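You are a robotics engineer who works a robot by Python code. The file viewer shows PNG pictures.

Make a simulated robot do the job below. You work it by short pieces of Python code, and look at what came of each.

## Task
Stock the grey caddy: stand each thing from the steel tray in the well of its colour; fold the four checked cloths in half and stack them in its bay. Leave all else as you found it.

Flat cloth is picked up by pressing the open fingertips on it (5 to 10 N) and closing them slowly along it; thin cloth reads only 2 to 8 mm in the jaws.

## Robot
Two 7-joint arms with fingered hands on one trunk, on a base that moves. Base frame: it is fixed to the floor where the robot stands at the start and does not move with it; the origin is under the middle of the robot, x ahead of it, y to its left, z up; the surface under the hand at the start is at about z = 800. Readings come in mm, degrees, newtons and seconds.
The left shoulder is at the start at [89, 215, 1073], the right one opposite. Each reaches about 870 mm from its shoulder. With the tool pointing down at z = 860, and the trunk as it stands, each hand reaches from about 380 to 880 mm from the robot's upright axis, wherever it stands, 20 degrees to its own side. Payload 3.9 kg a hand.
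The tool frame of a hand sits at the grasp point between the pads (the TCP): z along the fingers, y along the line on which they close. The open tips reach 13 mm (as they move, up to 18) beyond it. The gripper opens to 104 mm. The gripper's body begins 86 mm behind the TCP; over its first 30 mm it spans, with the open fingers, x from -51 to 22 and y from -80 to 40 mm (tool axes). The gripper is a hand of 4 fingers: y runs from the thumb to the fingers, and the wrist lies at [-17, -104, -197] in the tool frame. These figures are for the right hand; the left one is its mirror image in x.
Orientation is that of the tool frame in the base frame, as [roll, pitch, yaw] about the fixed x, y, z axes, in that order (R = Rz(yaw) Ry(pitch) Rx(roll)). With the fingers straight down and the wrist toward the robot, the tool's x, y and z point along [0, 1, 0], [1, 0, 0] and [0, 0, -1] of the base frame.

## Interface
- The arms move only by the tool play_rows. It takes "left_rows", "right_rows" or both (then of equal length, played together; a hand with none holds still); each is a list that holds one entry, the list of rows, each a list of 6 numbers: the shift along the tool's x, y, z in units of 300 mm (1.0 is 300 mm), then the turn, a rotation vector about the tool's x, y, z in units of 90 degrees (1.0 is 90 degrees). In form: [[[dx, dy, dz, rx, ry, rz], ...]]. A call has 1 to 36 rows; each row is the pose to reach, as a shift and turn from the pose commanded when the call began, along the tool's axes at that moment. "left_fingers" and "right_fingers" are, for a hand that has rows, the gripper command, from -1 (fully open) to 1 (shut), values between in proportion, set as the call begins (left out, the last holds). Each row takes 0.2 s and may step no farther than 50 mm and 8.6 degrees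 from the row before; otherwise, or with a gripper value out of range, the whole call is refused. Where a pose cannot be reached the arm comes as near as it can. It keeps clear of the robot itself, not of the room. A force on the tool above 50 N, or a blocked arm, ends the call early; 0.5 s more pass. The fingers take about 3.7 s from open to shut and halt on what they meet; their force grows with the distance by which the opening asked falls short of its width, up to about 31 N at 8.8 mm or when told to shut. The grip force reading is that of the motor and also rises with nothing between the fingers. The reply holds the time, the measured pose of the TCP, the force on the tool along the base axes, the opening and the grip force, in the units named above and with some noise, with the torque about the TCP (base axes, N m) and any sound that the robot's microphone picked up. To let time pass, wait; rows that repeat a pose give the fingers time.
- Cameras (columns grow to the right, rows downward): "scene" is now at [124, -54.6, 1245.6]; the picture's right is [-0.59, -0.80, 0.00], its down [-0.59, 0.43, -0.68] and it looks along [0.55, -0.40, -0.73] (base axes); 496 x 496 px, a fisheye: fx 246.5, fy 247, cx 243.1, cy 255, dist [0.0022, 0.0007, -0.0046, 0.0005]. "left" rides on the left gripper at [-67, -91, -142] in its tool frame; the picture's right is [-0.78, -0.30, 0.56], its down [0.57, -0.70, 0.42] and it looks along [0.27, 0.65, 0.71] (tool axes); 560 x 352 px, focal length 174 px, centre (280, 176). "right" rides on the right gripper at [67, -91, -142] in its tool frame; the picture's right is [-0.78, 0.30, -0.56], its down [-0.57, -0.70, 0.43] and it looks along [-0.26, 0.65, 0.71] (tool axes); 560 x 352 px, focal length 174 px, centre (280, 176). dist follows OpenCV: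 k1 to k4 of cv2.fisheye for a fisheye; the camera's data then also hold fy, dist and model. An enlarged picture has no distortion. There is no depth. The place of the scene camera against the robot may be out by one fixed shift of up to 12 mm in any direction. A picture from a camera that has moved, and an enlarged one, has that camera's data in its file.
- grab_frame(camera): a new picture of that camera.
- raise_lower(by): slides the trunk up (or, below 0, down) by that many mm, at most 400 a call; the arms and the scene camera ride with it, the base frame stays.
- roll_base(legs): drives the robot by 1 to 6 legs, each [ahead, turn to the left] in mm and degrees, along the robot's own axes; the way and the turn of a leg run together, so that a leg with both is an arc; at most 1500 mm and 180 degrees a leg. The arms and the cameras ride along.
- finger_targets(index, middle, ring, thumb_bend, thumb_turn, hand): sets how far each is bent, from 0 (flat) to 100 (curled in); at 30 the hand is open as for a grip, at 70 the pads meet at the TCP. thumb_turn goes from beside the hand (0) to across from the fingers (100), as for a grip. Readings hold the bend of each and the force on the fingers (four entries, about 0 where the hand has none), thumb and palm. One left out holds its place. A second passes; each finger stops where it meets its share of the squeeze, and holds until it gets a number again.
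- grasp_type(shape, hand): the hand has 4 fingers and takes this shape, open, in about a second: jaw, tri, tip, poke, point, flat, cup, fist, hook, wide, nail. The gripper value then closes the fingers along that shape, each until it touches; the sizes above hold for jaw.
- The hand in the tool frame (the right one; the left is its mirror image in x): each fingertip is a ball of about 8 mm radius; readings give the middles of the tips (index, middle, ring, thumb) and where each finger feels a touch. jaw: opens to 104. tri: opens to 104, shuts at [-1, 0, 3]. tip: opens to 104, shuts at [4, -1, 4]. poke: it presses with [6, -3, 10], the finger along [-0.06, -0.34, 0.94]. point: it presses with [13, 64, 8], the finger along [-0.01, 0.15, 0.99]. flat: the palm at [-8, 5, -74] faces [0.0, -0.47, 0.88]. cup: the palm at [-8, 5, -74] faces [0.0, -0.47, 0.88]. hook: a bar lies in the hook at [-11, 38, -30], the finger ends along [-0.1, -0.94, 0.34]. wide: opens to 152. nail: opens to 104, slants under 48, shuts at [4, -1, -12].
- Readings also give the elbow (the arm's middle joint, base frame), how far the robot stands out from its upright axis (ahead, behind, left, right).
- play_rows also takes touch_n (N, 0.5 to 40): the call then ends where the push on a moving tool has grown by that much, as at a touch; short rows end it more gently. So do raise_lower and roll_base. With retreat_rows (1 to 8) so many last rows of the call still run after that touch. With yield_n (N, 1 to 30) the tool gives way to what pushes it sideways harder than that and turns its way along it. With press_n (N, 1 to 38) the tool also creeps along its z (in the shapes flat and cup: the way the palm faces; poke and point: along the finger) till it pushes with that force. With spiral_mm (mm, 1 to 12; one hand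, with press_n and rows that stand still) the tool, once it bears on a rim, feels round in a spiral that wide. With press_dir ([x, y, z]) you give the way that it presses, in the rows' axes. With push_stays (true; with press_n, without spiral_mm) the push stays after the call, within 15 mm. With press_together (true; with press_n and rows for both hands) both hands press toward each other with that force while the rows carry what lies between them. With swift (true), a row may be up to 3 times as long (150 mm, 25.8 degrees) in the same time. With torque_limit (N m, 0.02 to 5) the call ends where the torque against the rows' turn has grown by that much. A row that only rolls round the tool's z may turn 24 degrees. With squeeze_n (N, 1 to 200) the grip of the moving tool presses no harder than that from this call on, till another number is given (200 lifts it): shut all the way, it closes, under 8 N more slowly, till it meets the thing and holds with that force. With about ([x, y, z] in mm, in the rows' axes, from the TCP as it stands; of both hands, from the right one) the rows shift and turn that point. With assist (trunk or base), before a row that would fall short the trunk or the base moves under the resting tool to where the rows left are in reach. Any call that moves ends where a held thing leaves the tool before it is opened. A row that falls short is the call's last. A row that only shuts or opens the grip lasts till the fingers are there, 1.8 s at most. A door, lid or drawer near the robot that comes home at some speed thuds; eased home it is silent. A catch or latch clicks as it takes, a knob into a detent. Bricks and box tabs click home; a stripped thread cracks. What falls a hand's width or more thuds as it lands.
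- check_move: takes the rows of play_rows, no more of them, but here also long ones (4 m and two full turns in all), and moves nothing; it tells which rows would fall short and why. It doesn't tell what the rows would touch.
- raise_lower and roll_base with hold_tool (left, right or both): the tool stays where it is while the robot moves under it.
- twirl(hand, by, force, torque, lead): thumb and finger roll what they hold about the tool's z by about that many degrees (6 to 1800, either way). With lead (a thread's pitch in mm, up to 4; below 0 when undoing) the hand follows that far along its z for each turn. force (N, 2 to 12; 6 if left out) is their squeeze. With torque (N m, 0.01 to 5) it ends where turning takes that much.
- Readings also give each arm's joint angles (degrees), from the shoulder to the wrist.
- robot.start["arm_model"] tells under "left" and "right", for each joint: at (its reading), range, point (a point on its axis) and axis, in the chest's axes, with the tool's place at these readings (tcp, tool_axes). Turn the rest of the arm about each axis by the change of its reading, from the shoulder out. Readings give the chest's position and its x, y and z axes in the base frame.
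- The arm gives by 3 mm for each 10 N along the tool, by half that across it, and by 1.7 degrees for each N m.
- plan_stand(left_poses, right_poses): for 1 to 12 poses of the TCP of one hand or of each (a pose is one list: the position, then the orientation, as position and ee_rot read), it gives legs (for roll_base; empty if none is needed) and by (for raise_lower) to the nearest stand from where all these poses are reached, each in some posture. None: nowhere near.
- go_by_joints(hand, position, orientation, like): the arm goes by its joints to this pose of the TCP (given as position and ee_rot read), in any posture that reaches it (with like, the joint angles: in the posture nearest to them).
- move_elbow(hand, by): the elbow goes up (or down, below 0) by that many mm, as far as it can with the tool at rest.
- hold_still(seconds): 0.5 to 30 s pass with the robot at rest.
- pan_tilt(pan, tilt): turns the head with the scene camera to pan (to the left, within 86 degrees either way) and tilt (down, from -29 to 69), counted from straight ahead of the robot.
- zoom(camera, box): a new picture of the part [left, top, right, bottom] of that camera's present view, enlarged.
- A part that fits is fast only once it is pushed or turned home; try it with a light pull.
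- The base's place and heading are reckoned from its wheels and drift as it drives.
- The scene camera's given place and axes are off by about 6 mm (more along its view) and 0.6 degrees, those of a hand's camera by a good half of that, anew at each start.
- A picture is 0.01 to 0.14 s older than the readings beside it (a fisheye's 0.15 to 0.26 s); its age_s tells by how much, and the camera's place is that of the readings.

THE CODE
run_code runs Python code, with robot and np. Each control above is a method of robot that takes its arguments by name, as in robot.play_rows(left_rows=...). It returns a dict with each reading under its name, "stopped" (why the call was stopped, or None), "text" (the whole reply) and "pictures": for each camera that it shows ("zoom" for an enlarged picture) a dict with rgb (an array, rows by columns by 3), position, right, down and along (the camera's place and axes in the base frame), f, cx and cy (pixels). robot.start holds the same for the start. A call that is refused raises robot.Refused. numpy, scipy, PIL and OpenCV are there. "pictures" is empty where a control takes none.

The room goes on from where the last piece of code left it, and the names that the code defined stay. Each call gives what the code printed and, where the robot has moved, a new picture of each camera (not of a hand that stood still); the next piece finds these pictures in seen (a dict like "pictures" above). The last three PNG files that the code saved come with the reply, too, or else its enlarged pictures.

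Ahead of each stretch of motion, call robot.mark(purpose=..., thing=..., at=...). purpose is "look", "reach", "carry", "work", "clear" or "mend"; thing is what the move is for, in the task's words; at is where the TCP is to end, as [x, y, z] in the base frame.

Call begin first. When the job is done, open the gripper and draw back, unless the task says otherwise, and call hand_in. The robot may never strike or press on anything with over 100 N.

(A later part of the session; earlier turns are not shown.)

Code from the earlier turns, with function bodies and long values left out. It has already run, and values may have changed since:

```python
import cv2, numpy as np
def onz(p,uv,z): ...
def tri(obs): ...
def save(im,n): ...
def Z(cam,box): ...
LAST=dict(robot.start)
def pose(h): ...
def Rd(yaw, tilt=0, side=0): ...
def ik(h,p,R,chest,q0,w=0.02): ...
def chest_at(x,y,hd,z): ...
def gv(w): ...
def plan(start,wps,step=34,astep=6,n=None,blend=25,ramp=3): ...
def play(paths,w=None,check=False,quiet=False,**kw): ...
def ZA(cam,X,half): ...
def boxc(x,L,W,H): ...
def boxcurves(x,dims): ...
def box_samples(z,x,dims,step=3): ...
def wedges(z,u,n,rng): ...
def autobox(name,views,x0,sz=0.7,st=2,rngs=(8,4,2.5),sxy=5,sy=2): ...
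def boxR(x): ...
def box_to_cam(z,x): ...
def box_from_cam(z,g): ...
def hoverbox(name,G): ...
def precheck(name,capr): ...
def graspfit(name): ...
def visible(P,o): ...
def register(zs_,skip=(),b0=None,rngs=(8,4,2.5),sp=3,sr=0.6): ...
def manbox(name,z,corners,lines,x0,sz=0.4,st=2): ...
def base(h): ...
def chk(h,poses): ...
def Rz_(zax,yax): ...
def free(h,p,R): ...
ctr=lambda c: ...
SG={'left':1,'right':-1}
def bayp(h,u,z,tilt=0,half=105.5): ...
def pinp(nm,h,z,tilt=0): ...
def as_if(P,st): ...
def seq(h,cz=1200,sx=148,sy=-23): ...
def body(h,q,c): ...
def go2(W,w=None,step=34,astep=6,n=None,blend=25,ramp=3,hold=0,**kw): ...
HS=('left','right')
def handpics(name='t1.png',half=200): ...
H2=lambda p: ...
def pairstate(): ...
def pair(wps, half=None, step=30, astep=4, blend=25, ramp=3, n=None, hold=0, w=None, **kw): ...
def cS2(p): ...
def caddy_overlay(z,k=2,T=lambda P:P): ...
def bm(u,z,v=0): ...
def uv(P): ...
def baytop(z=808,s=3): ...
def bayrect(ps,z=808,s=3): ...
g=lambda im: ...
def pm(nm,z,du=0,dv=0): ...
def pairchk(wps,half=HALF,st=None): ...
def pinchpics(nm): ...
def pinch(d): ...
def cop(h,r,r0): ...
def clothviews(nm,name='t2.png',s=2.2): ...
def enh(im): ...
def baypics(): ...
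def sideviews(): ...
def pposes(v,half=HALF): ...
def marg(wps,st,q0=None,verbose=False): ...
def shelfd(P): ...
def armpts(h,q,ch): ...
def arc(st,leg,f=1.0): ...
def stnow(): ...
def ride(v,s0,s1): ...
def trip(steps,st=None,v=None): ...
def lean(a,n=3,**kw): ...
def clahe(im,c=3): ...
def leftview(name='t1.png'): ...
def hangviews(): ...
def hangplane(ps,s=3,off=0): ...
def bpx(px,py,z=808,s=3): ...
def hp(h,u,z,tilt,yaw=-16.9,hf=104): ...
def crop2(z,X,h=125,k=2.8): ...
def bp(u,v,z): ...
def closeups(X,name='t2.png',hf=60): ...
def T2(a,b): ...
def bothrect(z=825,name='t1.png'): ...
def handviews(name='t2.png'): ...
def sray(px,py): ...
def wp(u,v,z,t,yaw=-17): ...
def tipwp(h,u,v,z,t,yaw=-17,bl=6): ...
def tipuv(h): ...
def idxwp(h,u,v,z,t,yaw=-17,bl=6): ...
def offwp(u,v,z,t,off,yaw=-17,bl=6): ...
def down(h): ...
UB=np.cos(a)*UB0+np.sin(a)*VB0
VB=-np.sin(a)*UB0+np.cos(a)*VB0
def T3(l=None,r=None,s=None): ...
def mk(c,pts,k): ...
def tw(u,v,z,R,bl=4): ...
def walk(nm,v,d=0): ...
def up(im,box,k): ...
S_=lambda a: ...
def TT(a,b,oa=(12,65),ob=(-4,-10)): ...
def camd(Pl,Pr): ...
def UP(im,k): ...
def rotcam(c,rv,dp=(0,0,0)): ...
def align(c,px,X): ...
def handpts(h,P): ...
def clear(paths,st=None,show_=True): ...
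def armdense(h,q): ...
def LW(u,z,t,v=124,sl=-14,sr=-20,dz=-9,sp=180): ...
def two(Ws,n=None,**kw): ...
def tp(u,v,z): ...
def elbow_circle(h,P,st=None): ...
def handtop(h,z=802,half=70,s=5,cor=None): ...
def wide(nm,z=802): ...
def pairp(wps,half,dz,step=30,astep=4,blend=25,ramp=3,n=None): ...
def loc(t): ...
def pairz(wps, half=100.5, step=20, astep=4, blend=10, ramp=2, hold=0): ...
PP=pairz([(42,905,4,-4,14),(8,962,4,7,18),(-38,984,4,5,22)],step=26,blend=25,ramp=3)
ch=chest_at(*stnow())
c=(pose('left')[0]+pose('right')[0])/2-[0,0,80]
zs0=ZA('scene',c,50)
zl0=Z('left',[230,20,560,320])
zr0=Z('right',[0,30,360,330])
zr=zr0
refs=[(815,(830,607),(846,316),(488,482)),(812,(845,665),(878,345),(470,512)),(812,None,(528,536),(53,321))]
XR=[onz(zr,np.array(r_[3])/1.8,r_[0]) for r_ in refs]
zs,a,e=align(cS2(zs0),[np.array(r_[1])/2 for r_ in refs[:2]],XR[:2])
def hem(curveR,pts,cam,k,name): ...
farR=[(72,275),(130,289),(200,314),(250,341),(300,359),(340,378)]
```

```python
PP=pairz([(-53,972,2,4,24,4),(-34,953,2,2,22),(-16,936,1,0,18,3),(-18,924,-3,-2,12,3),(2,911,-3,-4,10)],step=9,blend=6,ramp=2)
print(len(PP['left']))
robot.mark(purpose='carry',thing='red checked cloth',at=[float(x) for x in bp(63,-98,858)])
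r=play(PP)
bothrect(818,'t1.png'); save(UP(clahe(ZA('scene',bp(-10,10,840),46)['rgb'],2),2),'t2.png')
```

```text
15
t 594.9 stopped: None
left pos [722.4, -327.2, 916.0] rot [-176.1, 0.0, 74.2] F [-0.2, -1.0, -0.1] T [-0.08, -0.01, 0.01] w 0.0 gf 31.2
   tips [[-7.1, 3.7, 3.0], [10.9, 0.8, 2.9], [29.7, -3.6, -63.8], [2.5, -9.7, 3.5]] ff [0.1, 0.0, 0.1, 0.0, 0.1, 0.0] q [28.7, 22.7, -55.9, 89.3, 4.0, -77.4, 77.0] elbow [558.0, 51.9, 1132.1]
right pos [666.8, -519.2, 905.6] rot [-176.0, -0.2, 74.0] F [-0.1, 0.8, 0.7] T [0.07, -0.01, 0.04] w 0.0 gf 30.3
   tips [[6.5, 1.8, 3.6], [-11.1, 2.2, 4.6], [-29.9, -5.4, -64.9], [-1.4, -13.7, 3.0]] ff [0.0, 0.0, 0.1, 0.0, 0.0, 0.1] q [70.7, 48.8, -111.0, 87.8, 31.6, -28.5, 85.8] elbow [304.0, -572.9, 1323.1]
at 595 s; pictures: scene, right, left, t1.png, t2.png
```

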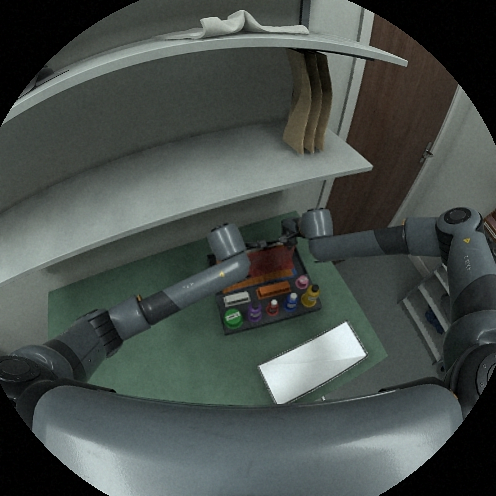

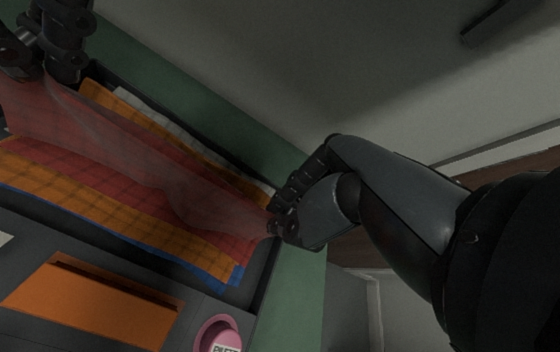

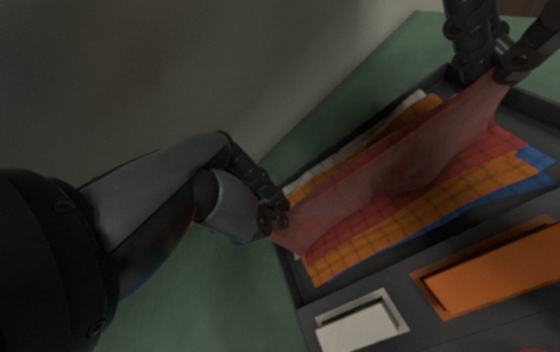

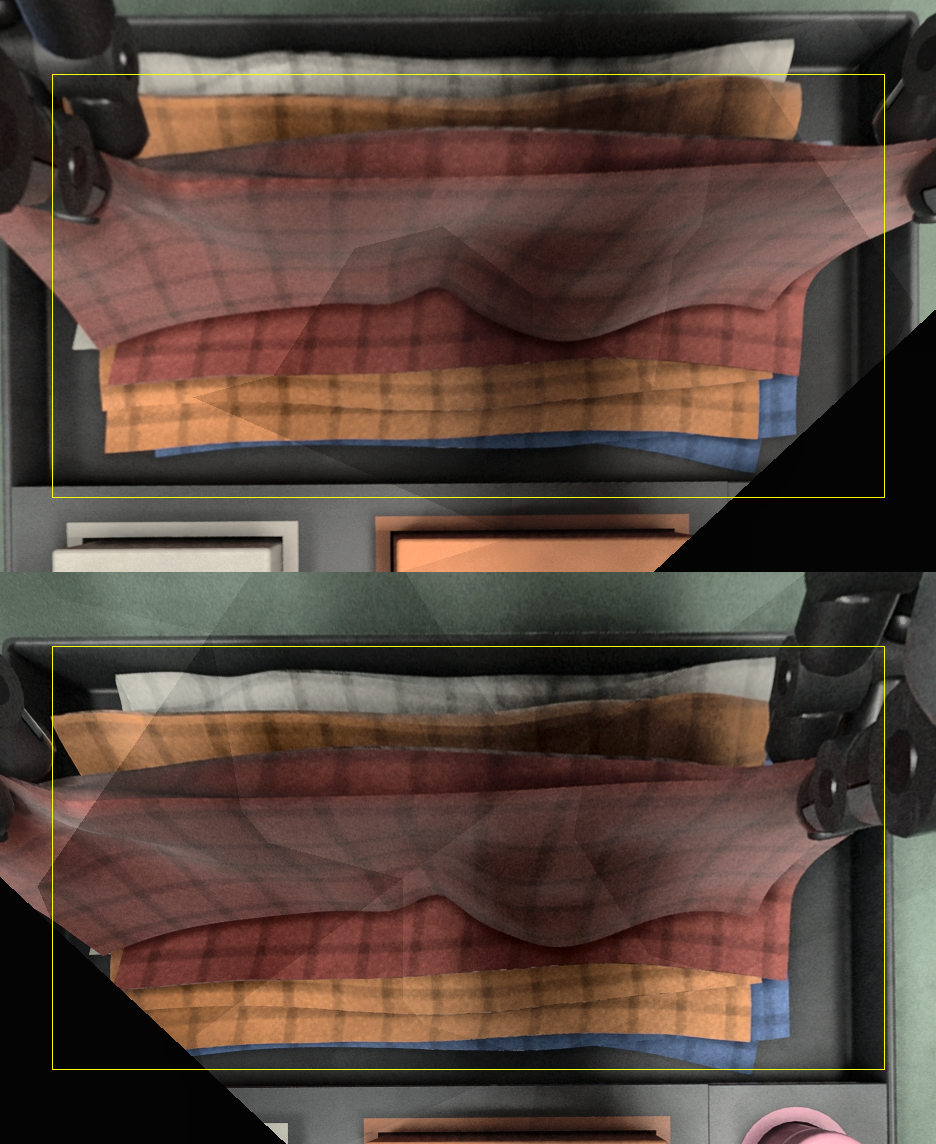

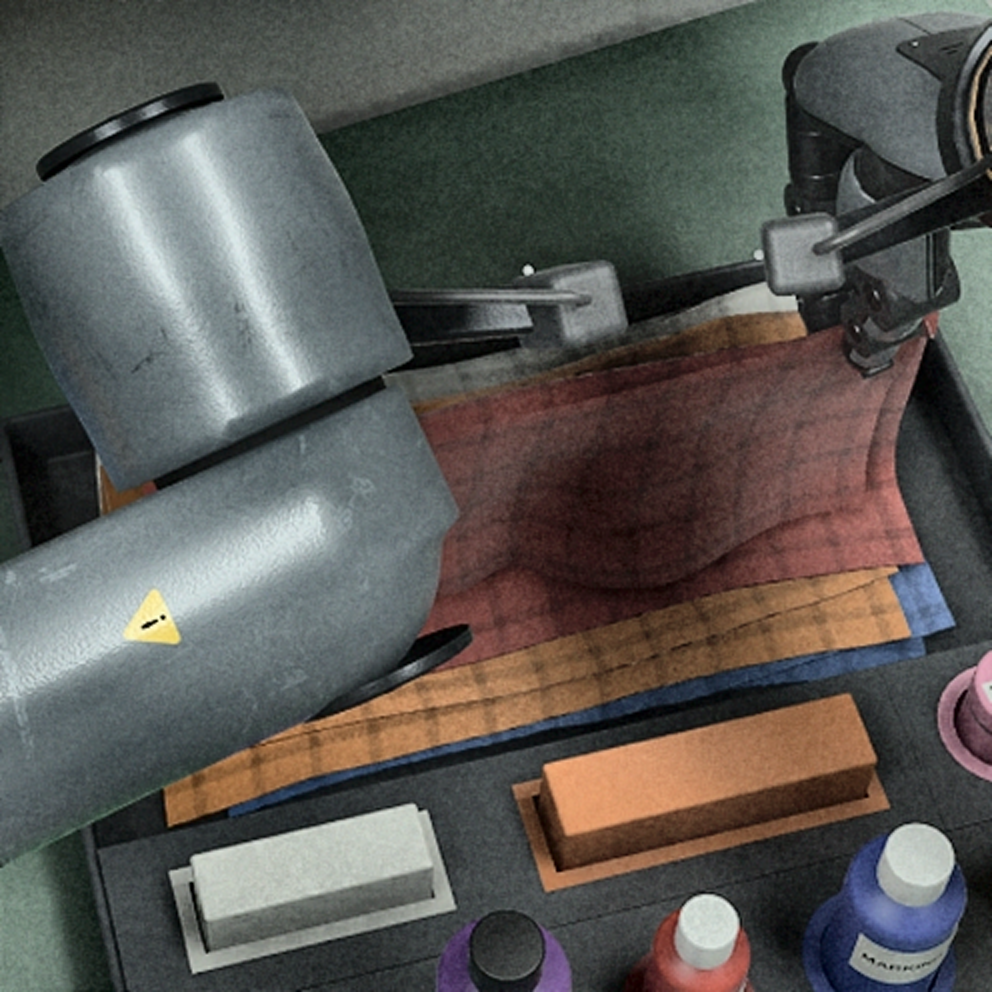

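```python
def pairy(wps,half=100.5,step=20,astep=4,blend=10,ramp=2,hold=0):
    # way points (u,z,v,tilt,dz,du[,blend]); du = left ahead of right
    W={h:[(bm(w[0]+SG[h]*w[5]/2,w[1],w[2])+SG[h]*(half*VB+np.array([0,0,w[4]/2])),Rd(-16,w[3]))+tuple(w[6:7]) for w in wps] for h in HS}
    n=max(len(plan(base(h),W[h],step,astep,None,blend,ramp)) for h in HS)
    P={h:plan(base(h),W[h],step,astep,n,blend,ramp) for h in HS}
    return {h:v+[v[-1]]*hold for h,v in P.items()}
PP=pairy([(-10,922,-5,-2,8,4,5),(-28,921,-7,-1,8,10,3),(-19,908,-7,-3,10,10),(-3,896,-5,-5,10,8),(18,883,-3,-8,11,4)],step=9,blend=6)
print(len(PP['left']))
r=play(PP)
bothrect(820,'t1.png'); save(UP(clahe(ZA('scene',bp(-10,10,840),46)['rgb'],2),2),'t2.png')
```

```text
14
t 598.4 stopped: None
left pos [740.1, -332.0, 888.9] rot [-172.1, -0.1, 74.3] F [0.0, -1.2, 0.0] T [-0.06, 0.02, 0.01] w 0.0 gf 30.9
   tips [[-7.1, 3.7, 3.0], [10.9, 0.8, 2.9], [29.7, -3.6, -63.8], [2.5, -9.7, 3.5]] ff [0.0, 0.0, 0.0, 0.1, 0.1, 0.1] q [31.2, 19.9, -54.6, 79.9, 8.9, -73.1, 73.7] elbow [560.0, 32.9, 1136.0]
right pos [680.4, -523.7, 876.8] rot [-172.1, -0.2, 73.8] F [0.1, 0.7, 0.8] T [0.08, 0.0, 0.02] w 0.0 gf 30.8
   tips [[6.5, 1.8, 3.6], [-11.1, 2.2, 4.6], [-29.9, -5.4, -64.9], [-1.4, -13.7, 3.0]] ff [0.0, 0.1, 0.0, 0.0, 0.1, 0.0] q [73.1, 40.5, -116.7, 77.6, 44.4, -23.8, 80.1] elbow [338.0, -550.2, 1316.0]
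at 598 s; pictures: scene, right, left, t1.png, t2.png
```

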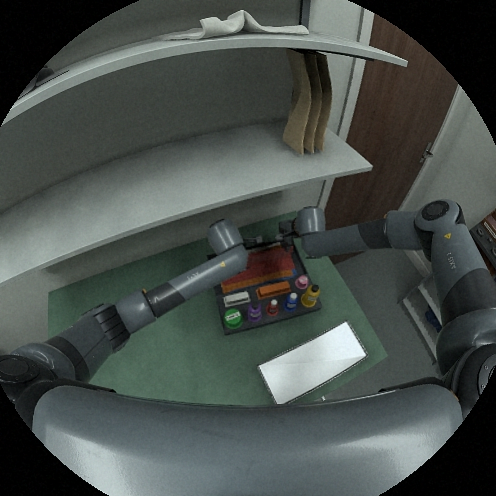

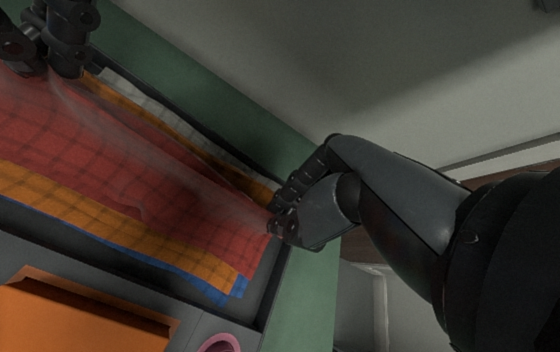

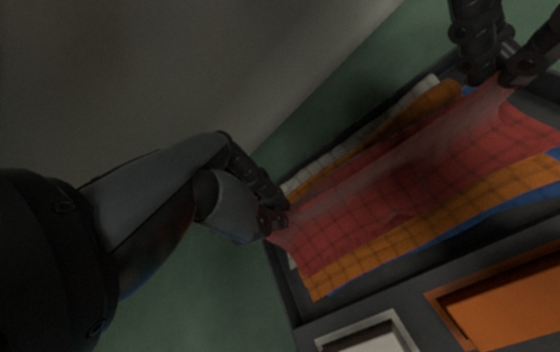

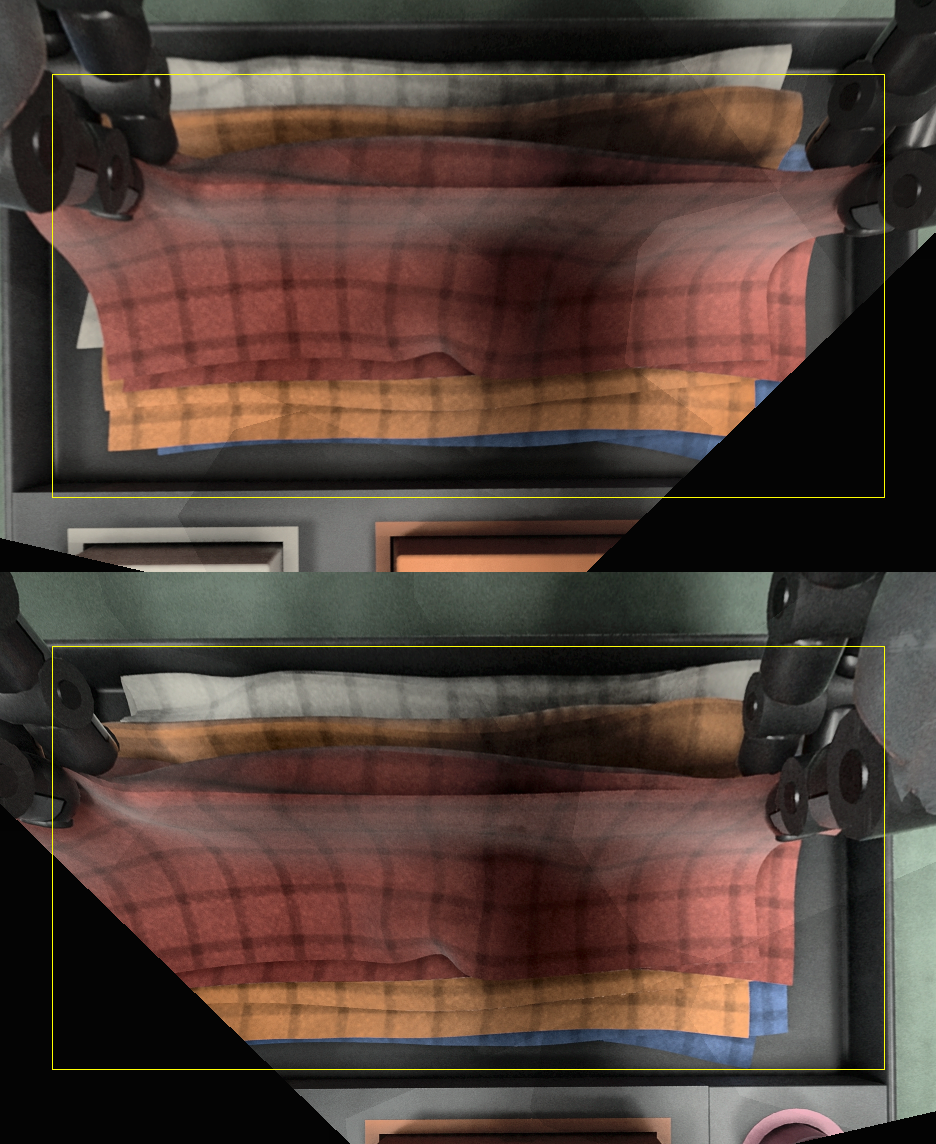

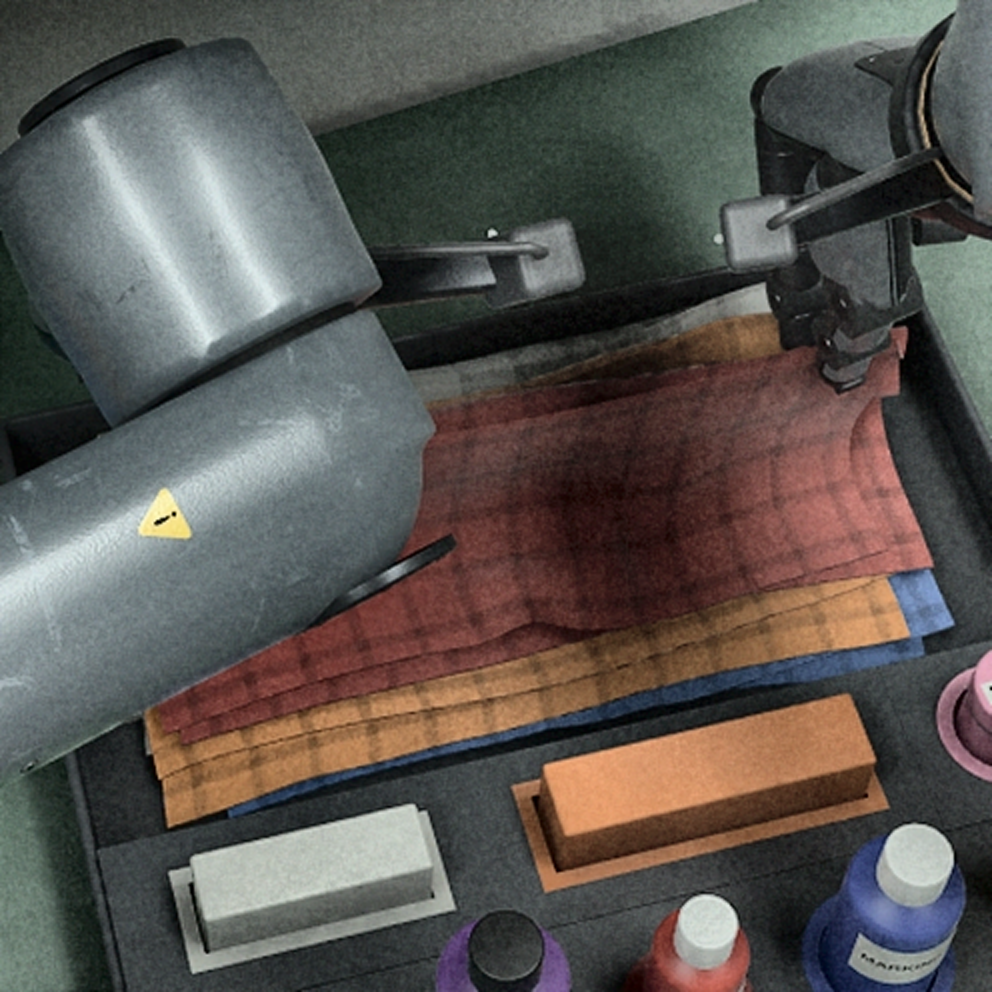

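```python
PP=pairy([(34,873,-3,-10,11,4),(47,863,-3,-12,11,6)],half=100,step=10,blend=6)
r=play(PP)
bothrect(825,'t1.png'); save(UP(clahe(ZA('scene',bp(0,10,840),46)['rgb'],2),2),'t2.png')
```

```text
t 600.1 stopped: None
left pos [768.7, -340.2, 868.6] rot [-168.1, -0.1, 74.0] F [0.0, -0.9, 0.2] T [-0.08, 0.04, 0.01] w 0.0 gf 31.2
   tips [[-6.9, 4.2, 4.8], [10.9, 0.8, 2.9], [29.7, -3.6, -63.8], [2.5, -9.7, 3.5]] ff [0.0, 0.0, 0.0, 0.0, 0.0, 0.1] q [36.9, 17.1, -54.5, 67.5, 16.7, -67.8, 69.3] elbow [571.1, 4.1, 1151.0]
right pos [707.5, -531.1, 857.0] rot [-167.9, -0.1, 73.9] F [0.2, 0.6, 0.7] T [0.09, 0.01, 0.02] w 0.0 gf 31.4
   tips [[6.5, 1.8, 3.6], [-11.4, 1.8, 3.4], [-29.9, -5.4, -64.9], [-1.4, -13.7, 3.0]] ff [0.0, 0.0, 0.0, 0.1, 0.0, 0.1] q [75.9, 28.1, -123.0, 62.1, 75.1, -20.4, 59.3] elbow [381.9, -507.2, 1307.2]
at 600 s; pictures: scene, right, left, t1.png, t2.png
```

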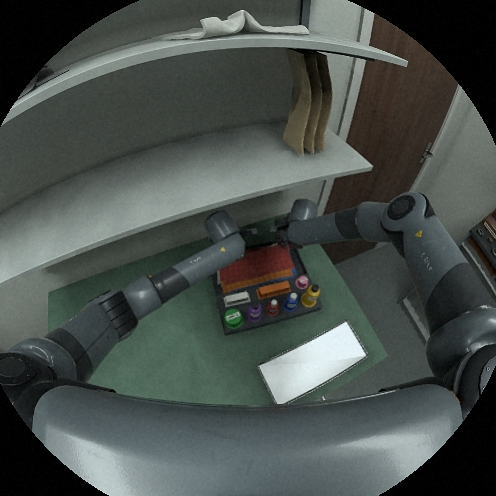

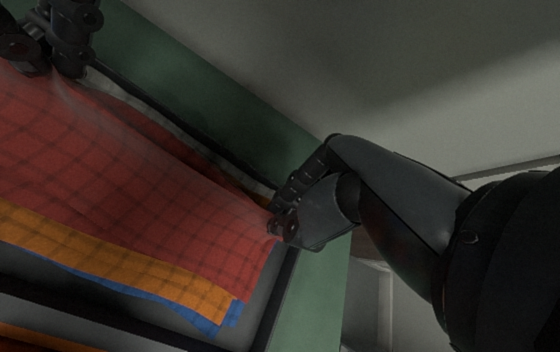

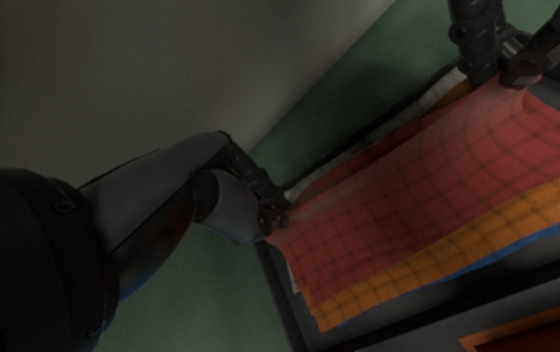

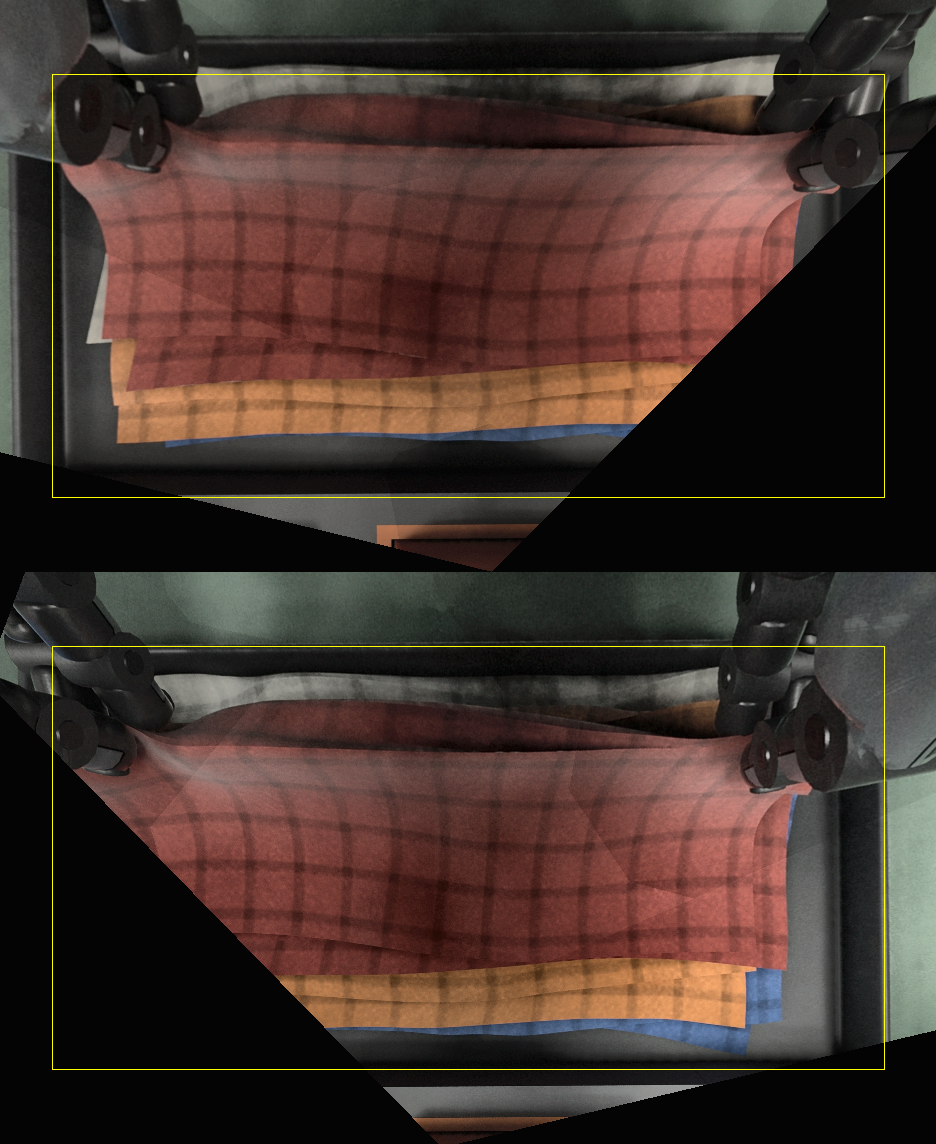

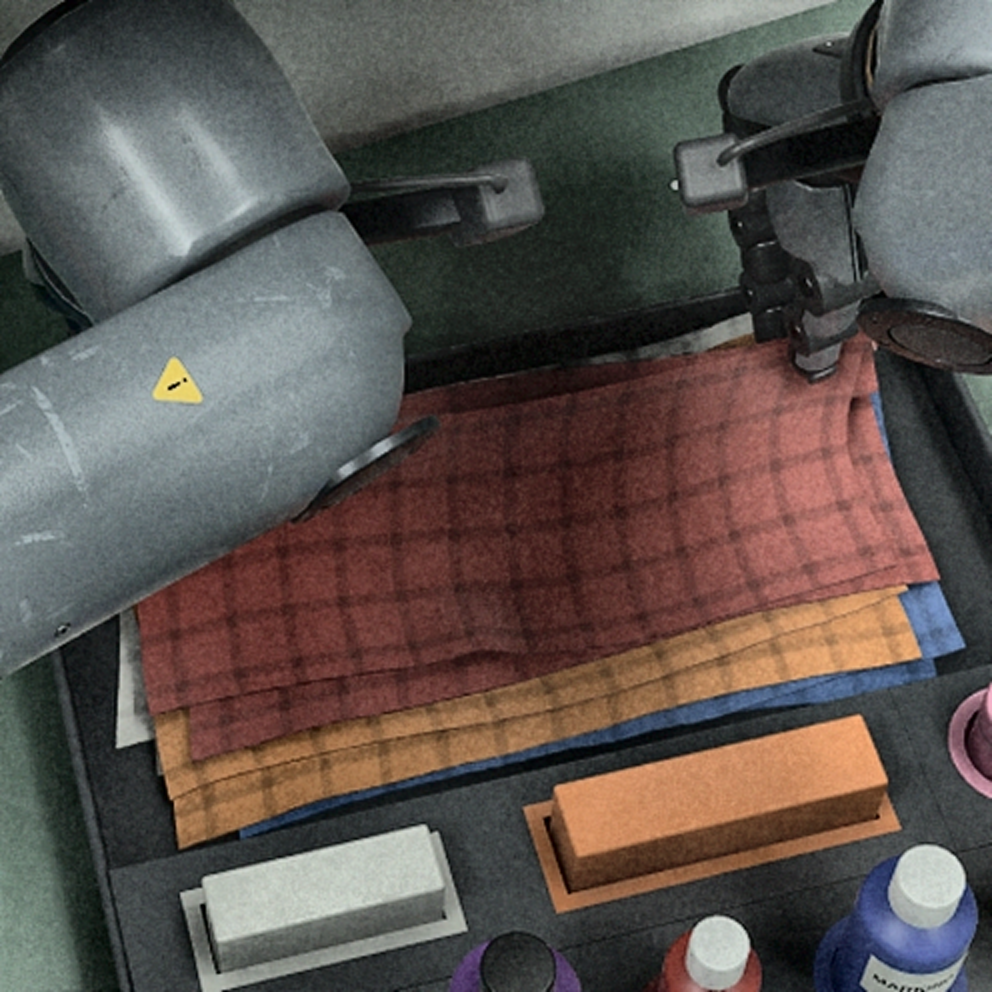

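```python
robot.mark(purpose='clear',thing='red checked cloth',at=[float(x) for x in bp(44,-98,900)])
pl_,Rl_=base('left'); pr_,Rr_=base('right')
r=go2({'left':[(pl_-9*UB+[0,0,-7],Rl_)],'right':[(pr_+2*UB+[0,0,-1],Rr_)]},n=3,quiet=True)
r=play({h:[base(h)]*2 for h in HS},w=24)
bothrect(825,'t1.png'); save(UP(clahe(ZA('scene',bp(0,10,840),46)['rgb'],2),2),'t2.png')
```

```text
t 602.3 stopped: None
left pos [760.6, -337.6, 861.7] rot [-168.1, -0.2, 74.0] F [0.4, 0.2, -0.1] T [-0.06, 0.04, 0.0] w 24.8 gf 0.1
   tips [[-8.7, 19.7, 4.7], [10.5, 20.4, 4.0], [30.2, -5.7, -54.7], [0.6, -21.7, 3.0]] ff [0.0, 0.0, 0.0, 0.1, 0.0, 0.0] q [35.7, 17.1, -54.9, 68.3, 15.6, -67.6, 70.1] elbow [567.3, 8.0, 1145.9]
right pos [709.2, -531.8, 856.0] rot [-167.9, 0.0, 73.9] F [-0.6, -0.7, 0.5] T [0.1, -0.06, 0.04] w 25.6 gf 0.2
   tips [[9.6, 20.3, 4.2], [-10.3, 20.7, 3.9], [-30.4, -7.5, -53.6], [0.5, -21.7, 1.9]] ff [0.1, 0.0, 0.0, 0.1, 0.0, 0.0] q [75.6, 27.6, -122.8, 61.2, 76.1, -20.5, 58.1] elbow [383.1, -505.1, 1303.9]
at 602 s; pictures: scene, right, left, t1.png, t2.png
```

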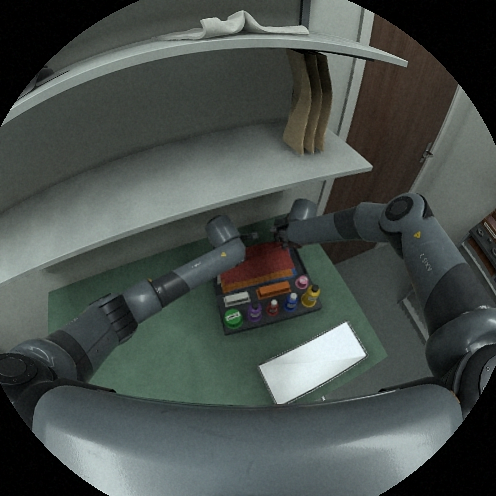

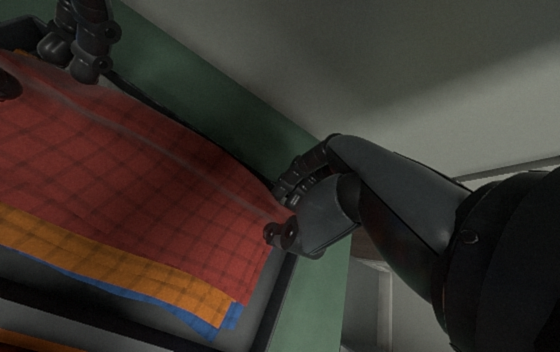

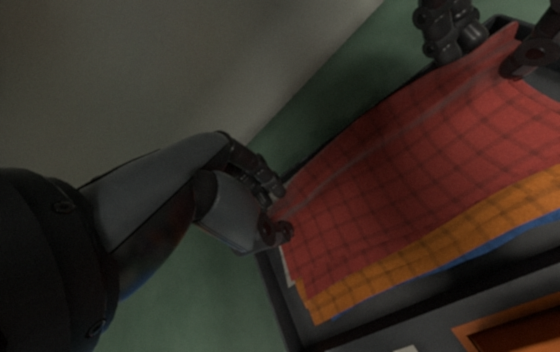

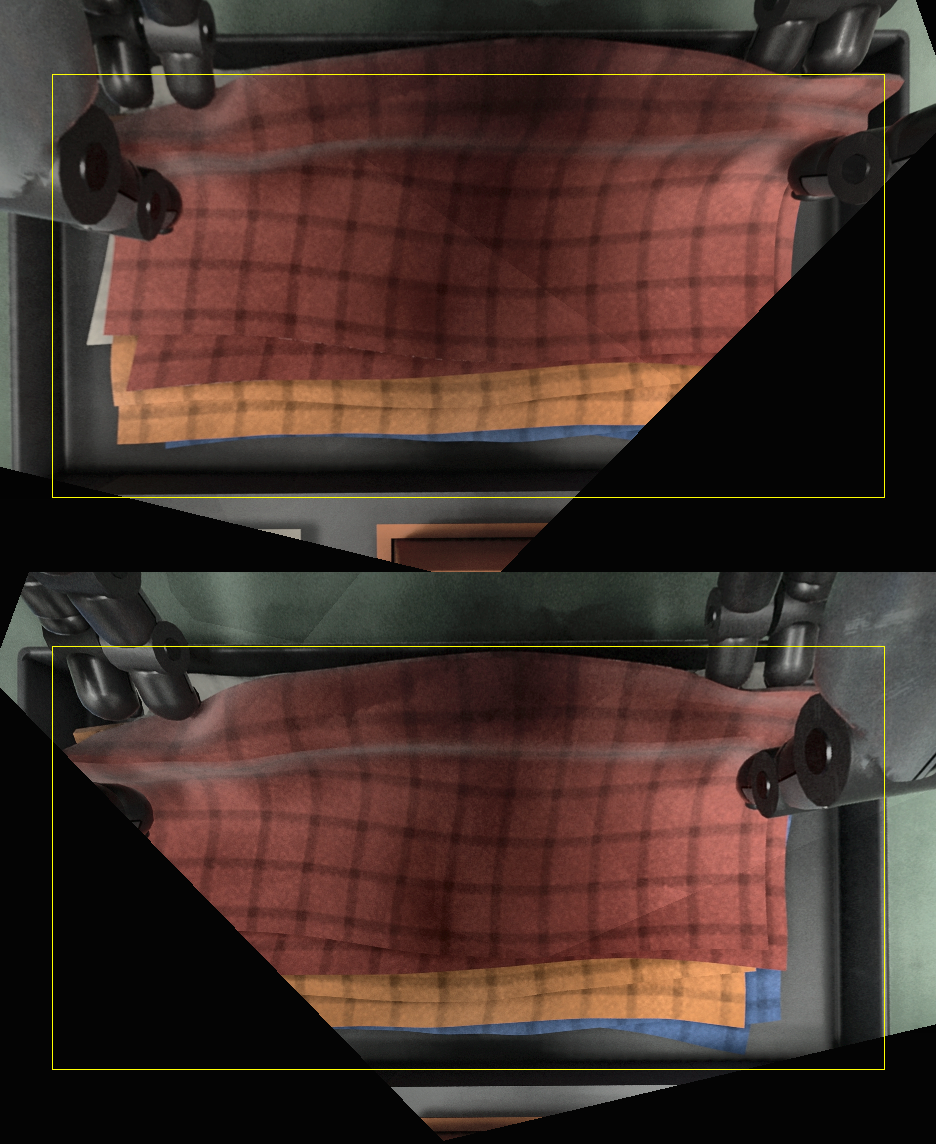

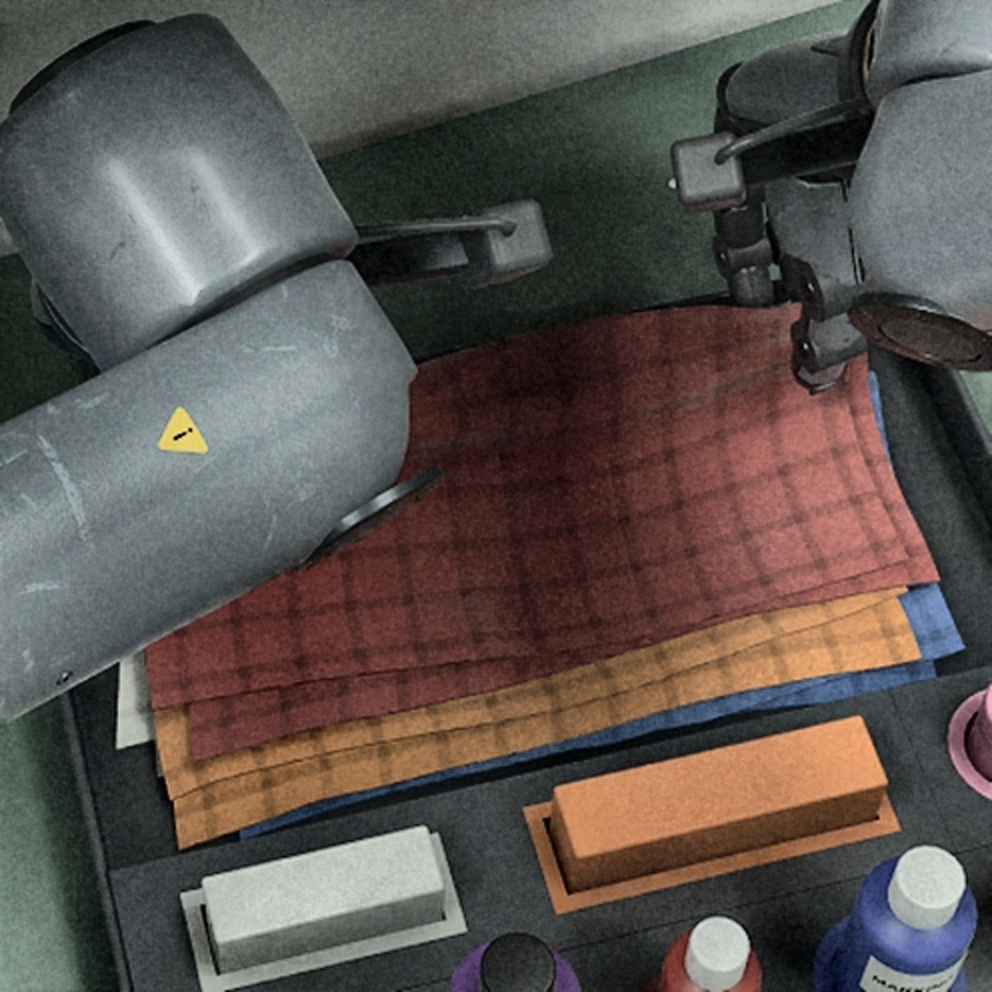

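```python
pl_,Rl_=base('left'); pr_,Rr_=base('right')
robot.mark(purpose='clear',thing='red checked cloth',at=[float(x) for x in bp(22,-128,925)])
r=go2({'left':[(pl_-26*Rl_[:,2],Rl_,12),(bp(20,150,928),Rd(-16,0))],'right':[(pr_-28*Rr_[:,2],Rr_,12),(bp(22,-128,925),Rd(-16,0))]},blend=12)
save(clahe(baytop(830),1.5),'t1.png')
zl0=Z('left',[270,60,560,320]); zr0=Z('right',[0,60,320,320]); zs0=ZA('scene',bp(0,0,830),48)
save(UP(clahe(zl0['rgb'],1.5),1.8),'t2.png'); save(UP(clahe(zr0['rgb'],1.5),1.8),'t3.png')
```

```text
t 604.1 stopped: None
left pos [753.0, -286.4, 928.3] rot [-179.7, 0.1, 74.0] F [0.5, 0.4, -0.1] T [-0.07, 0.04, -0.03] w 24.8 gf 0.0
   tips [[-8.7, 19.7, 4.7], [10.5, 20.4, 4.0], [30.2, -5.7, -54.7], [0.6, -21.7, 3.0]] ff [0.1, 0.1, 0.1, 0.1, 0.0, 0.0] q [25.0, 29.7, -53.1, 95.3, 2.2, -74.6, 75.3] elbow [562.1, 92.9, 1136.0]
right pos [678.8, -553.8, 925.2] rot [179.9, 0.1, 73.8] F [0.0, -0.7, 0.5] T [0.1, 0.03, 0.05] w 25.6 gf 0.1
   tips [[9.6, 20.3, 4.2], [-10.3, 20.7, 3.9], [-30.4, -7.5, -53.6], [0.5, -21.7, 1.9]] ff [0.0, 0.0, 0.1, 0.0, 0.1, 0.1] q [70.4, 51.5, -109.8, 85.7, 27.7, -25.1, 86.9] elbow [293.0, -580.1, 1328.2]
at 604 s; pictures: scene, right, left, t1.png, t2.png, t3.png
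```

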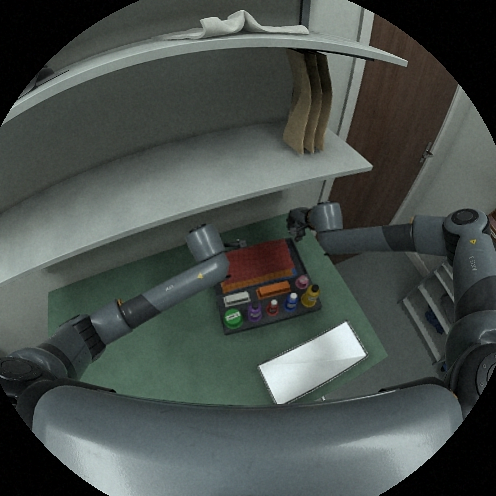

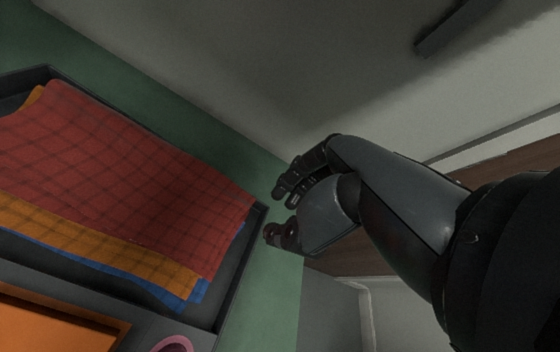

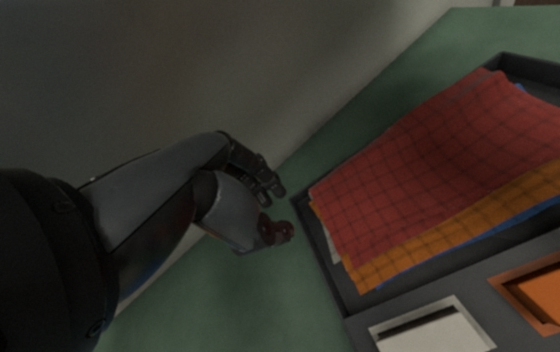

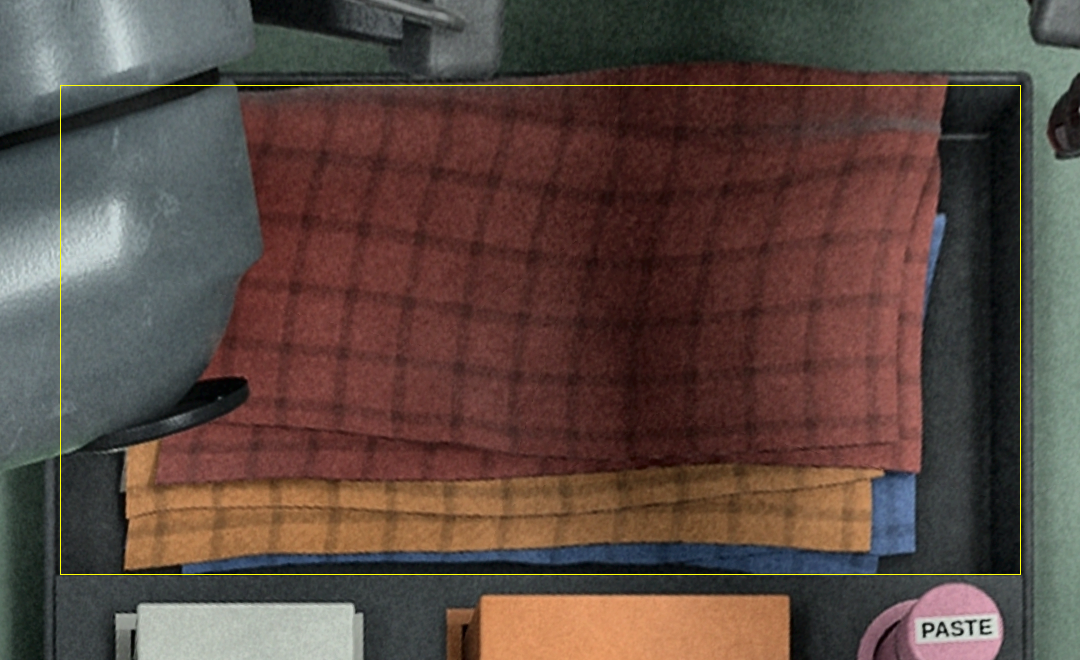

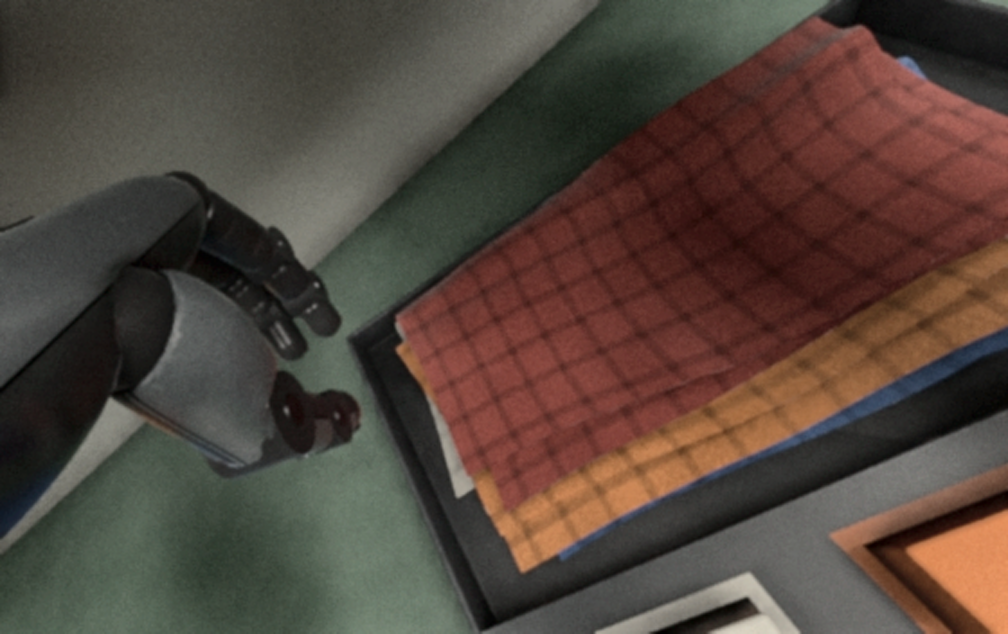

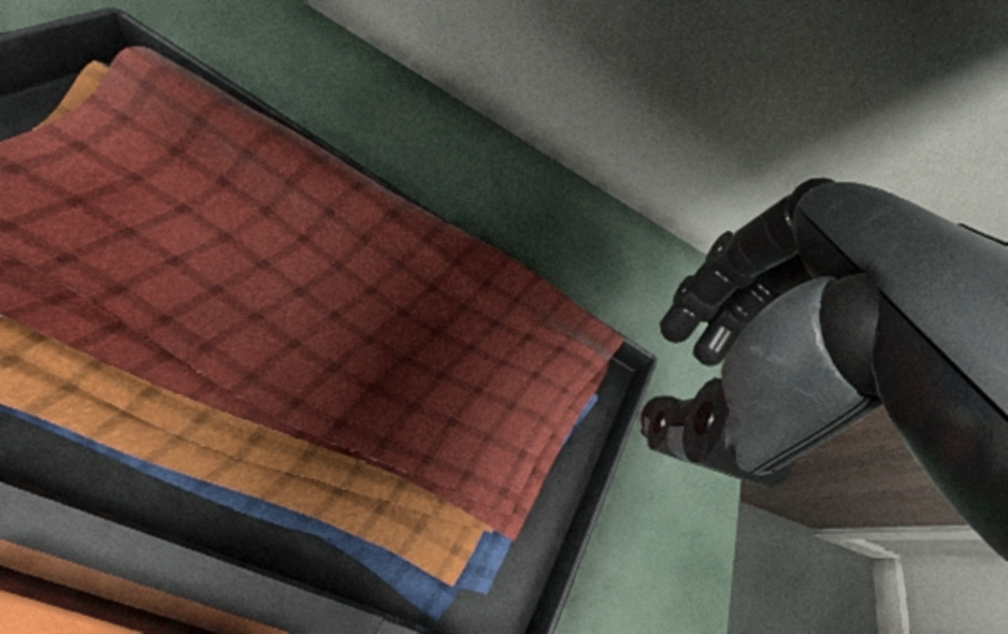

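```python
zr=zr0
save(UP(clahe(zs0['rgb'],1.5),2),'t1.png')
refs=[(830,(349,340),(112,8)),(826,(912,58),(597,398))]
XR=[onz(zr,np.array(r_[2])/1.8,r_[0]) for r_ in refs]; print([uv(x) for x in XR])
zl,a,e=align(zl0,[np.array(r_[1])/1.8 for r_ in refs],XR); print(a,e)
print('fold R far',T3(l=(817,18),r=(622,343)),'fold R top',T3(l=(863,27),r=(609,365)))
print('fold L',T3(l=(397,318),r=(128,47)),'orange crest L',T3(l=(397,348),r=(92,60)))
print('far wall corner R',uv(onz(zr,np.array((656,356))/1.8,830)))
for z in (835,845,855): print(z,[uv(onz(zr,np.array(p)/1.8,z)) for p in [(250,95),(380,185),(480,245),(550,290)]],[uv(onz(zl,np.array(p)/1.8,z)) for p in [(600,160),(680,100),(760,52)]])
bothrect(820,'t2.png')
```

```text
[array([ 74.2, 167.5, 830. ]), array([  34.1, -129.6,  826. ])]
[0.84 2.57 0.15] 0.9
fold R far (array([  73.6, -127.3,  832.1]), [1.6, 1.6]) fold R top (array([  51.8, -123.9,  839. ]), [1.6, 1.6])
fold L (array([ 50.1, 126.2, 856.3]), [2.6, 2.6]) orange crest L (array([ 43.2, 138.6, 840.6]), [1.5, 1.5])
far wall corner R [  79.  -153.3  830. ]
835 [array([ 72.7, 103.7, 835. ]), array([ 70.2,  34.5, 835. ]), array([ 73.1, -23.3, 835. ]), array([ 73.6, -70.4, 835. ])] [array([ 76.8, -15. , 835. ]), array([ 79.5, -62.6, 835. ]), array([  76. , -100.7,  835. ])]
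845 [array([ 66.6,  96.6, 845. ]), array([ 64.2,  30.4, 845. ]), array([ 67. , -24.9, 845. ]), array([ 67.5, -70. , 845. ])] [array([ 70.6, -10.9, 845. ]), array([ 73.2, -56.5, 845. ]), array([ 69.9, -93. , 845. ])]
855 [array([ 60.6,  89.5, 855. ]), array([ 58.3,  26.4, 855. ]), array([ 60.9, -26.5, 855. ]), array([ 61.4, -69.5, 855. ])] [array([ 64.4,  -6.8, 855. ]), array([ 66.9, -50.4, 855. ]), array([ 63.7, -85.3, 855. ])]
at 604 s; pictures: t1.png, t2.png
```

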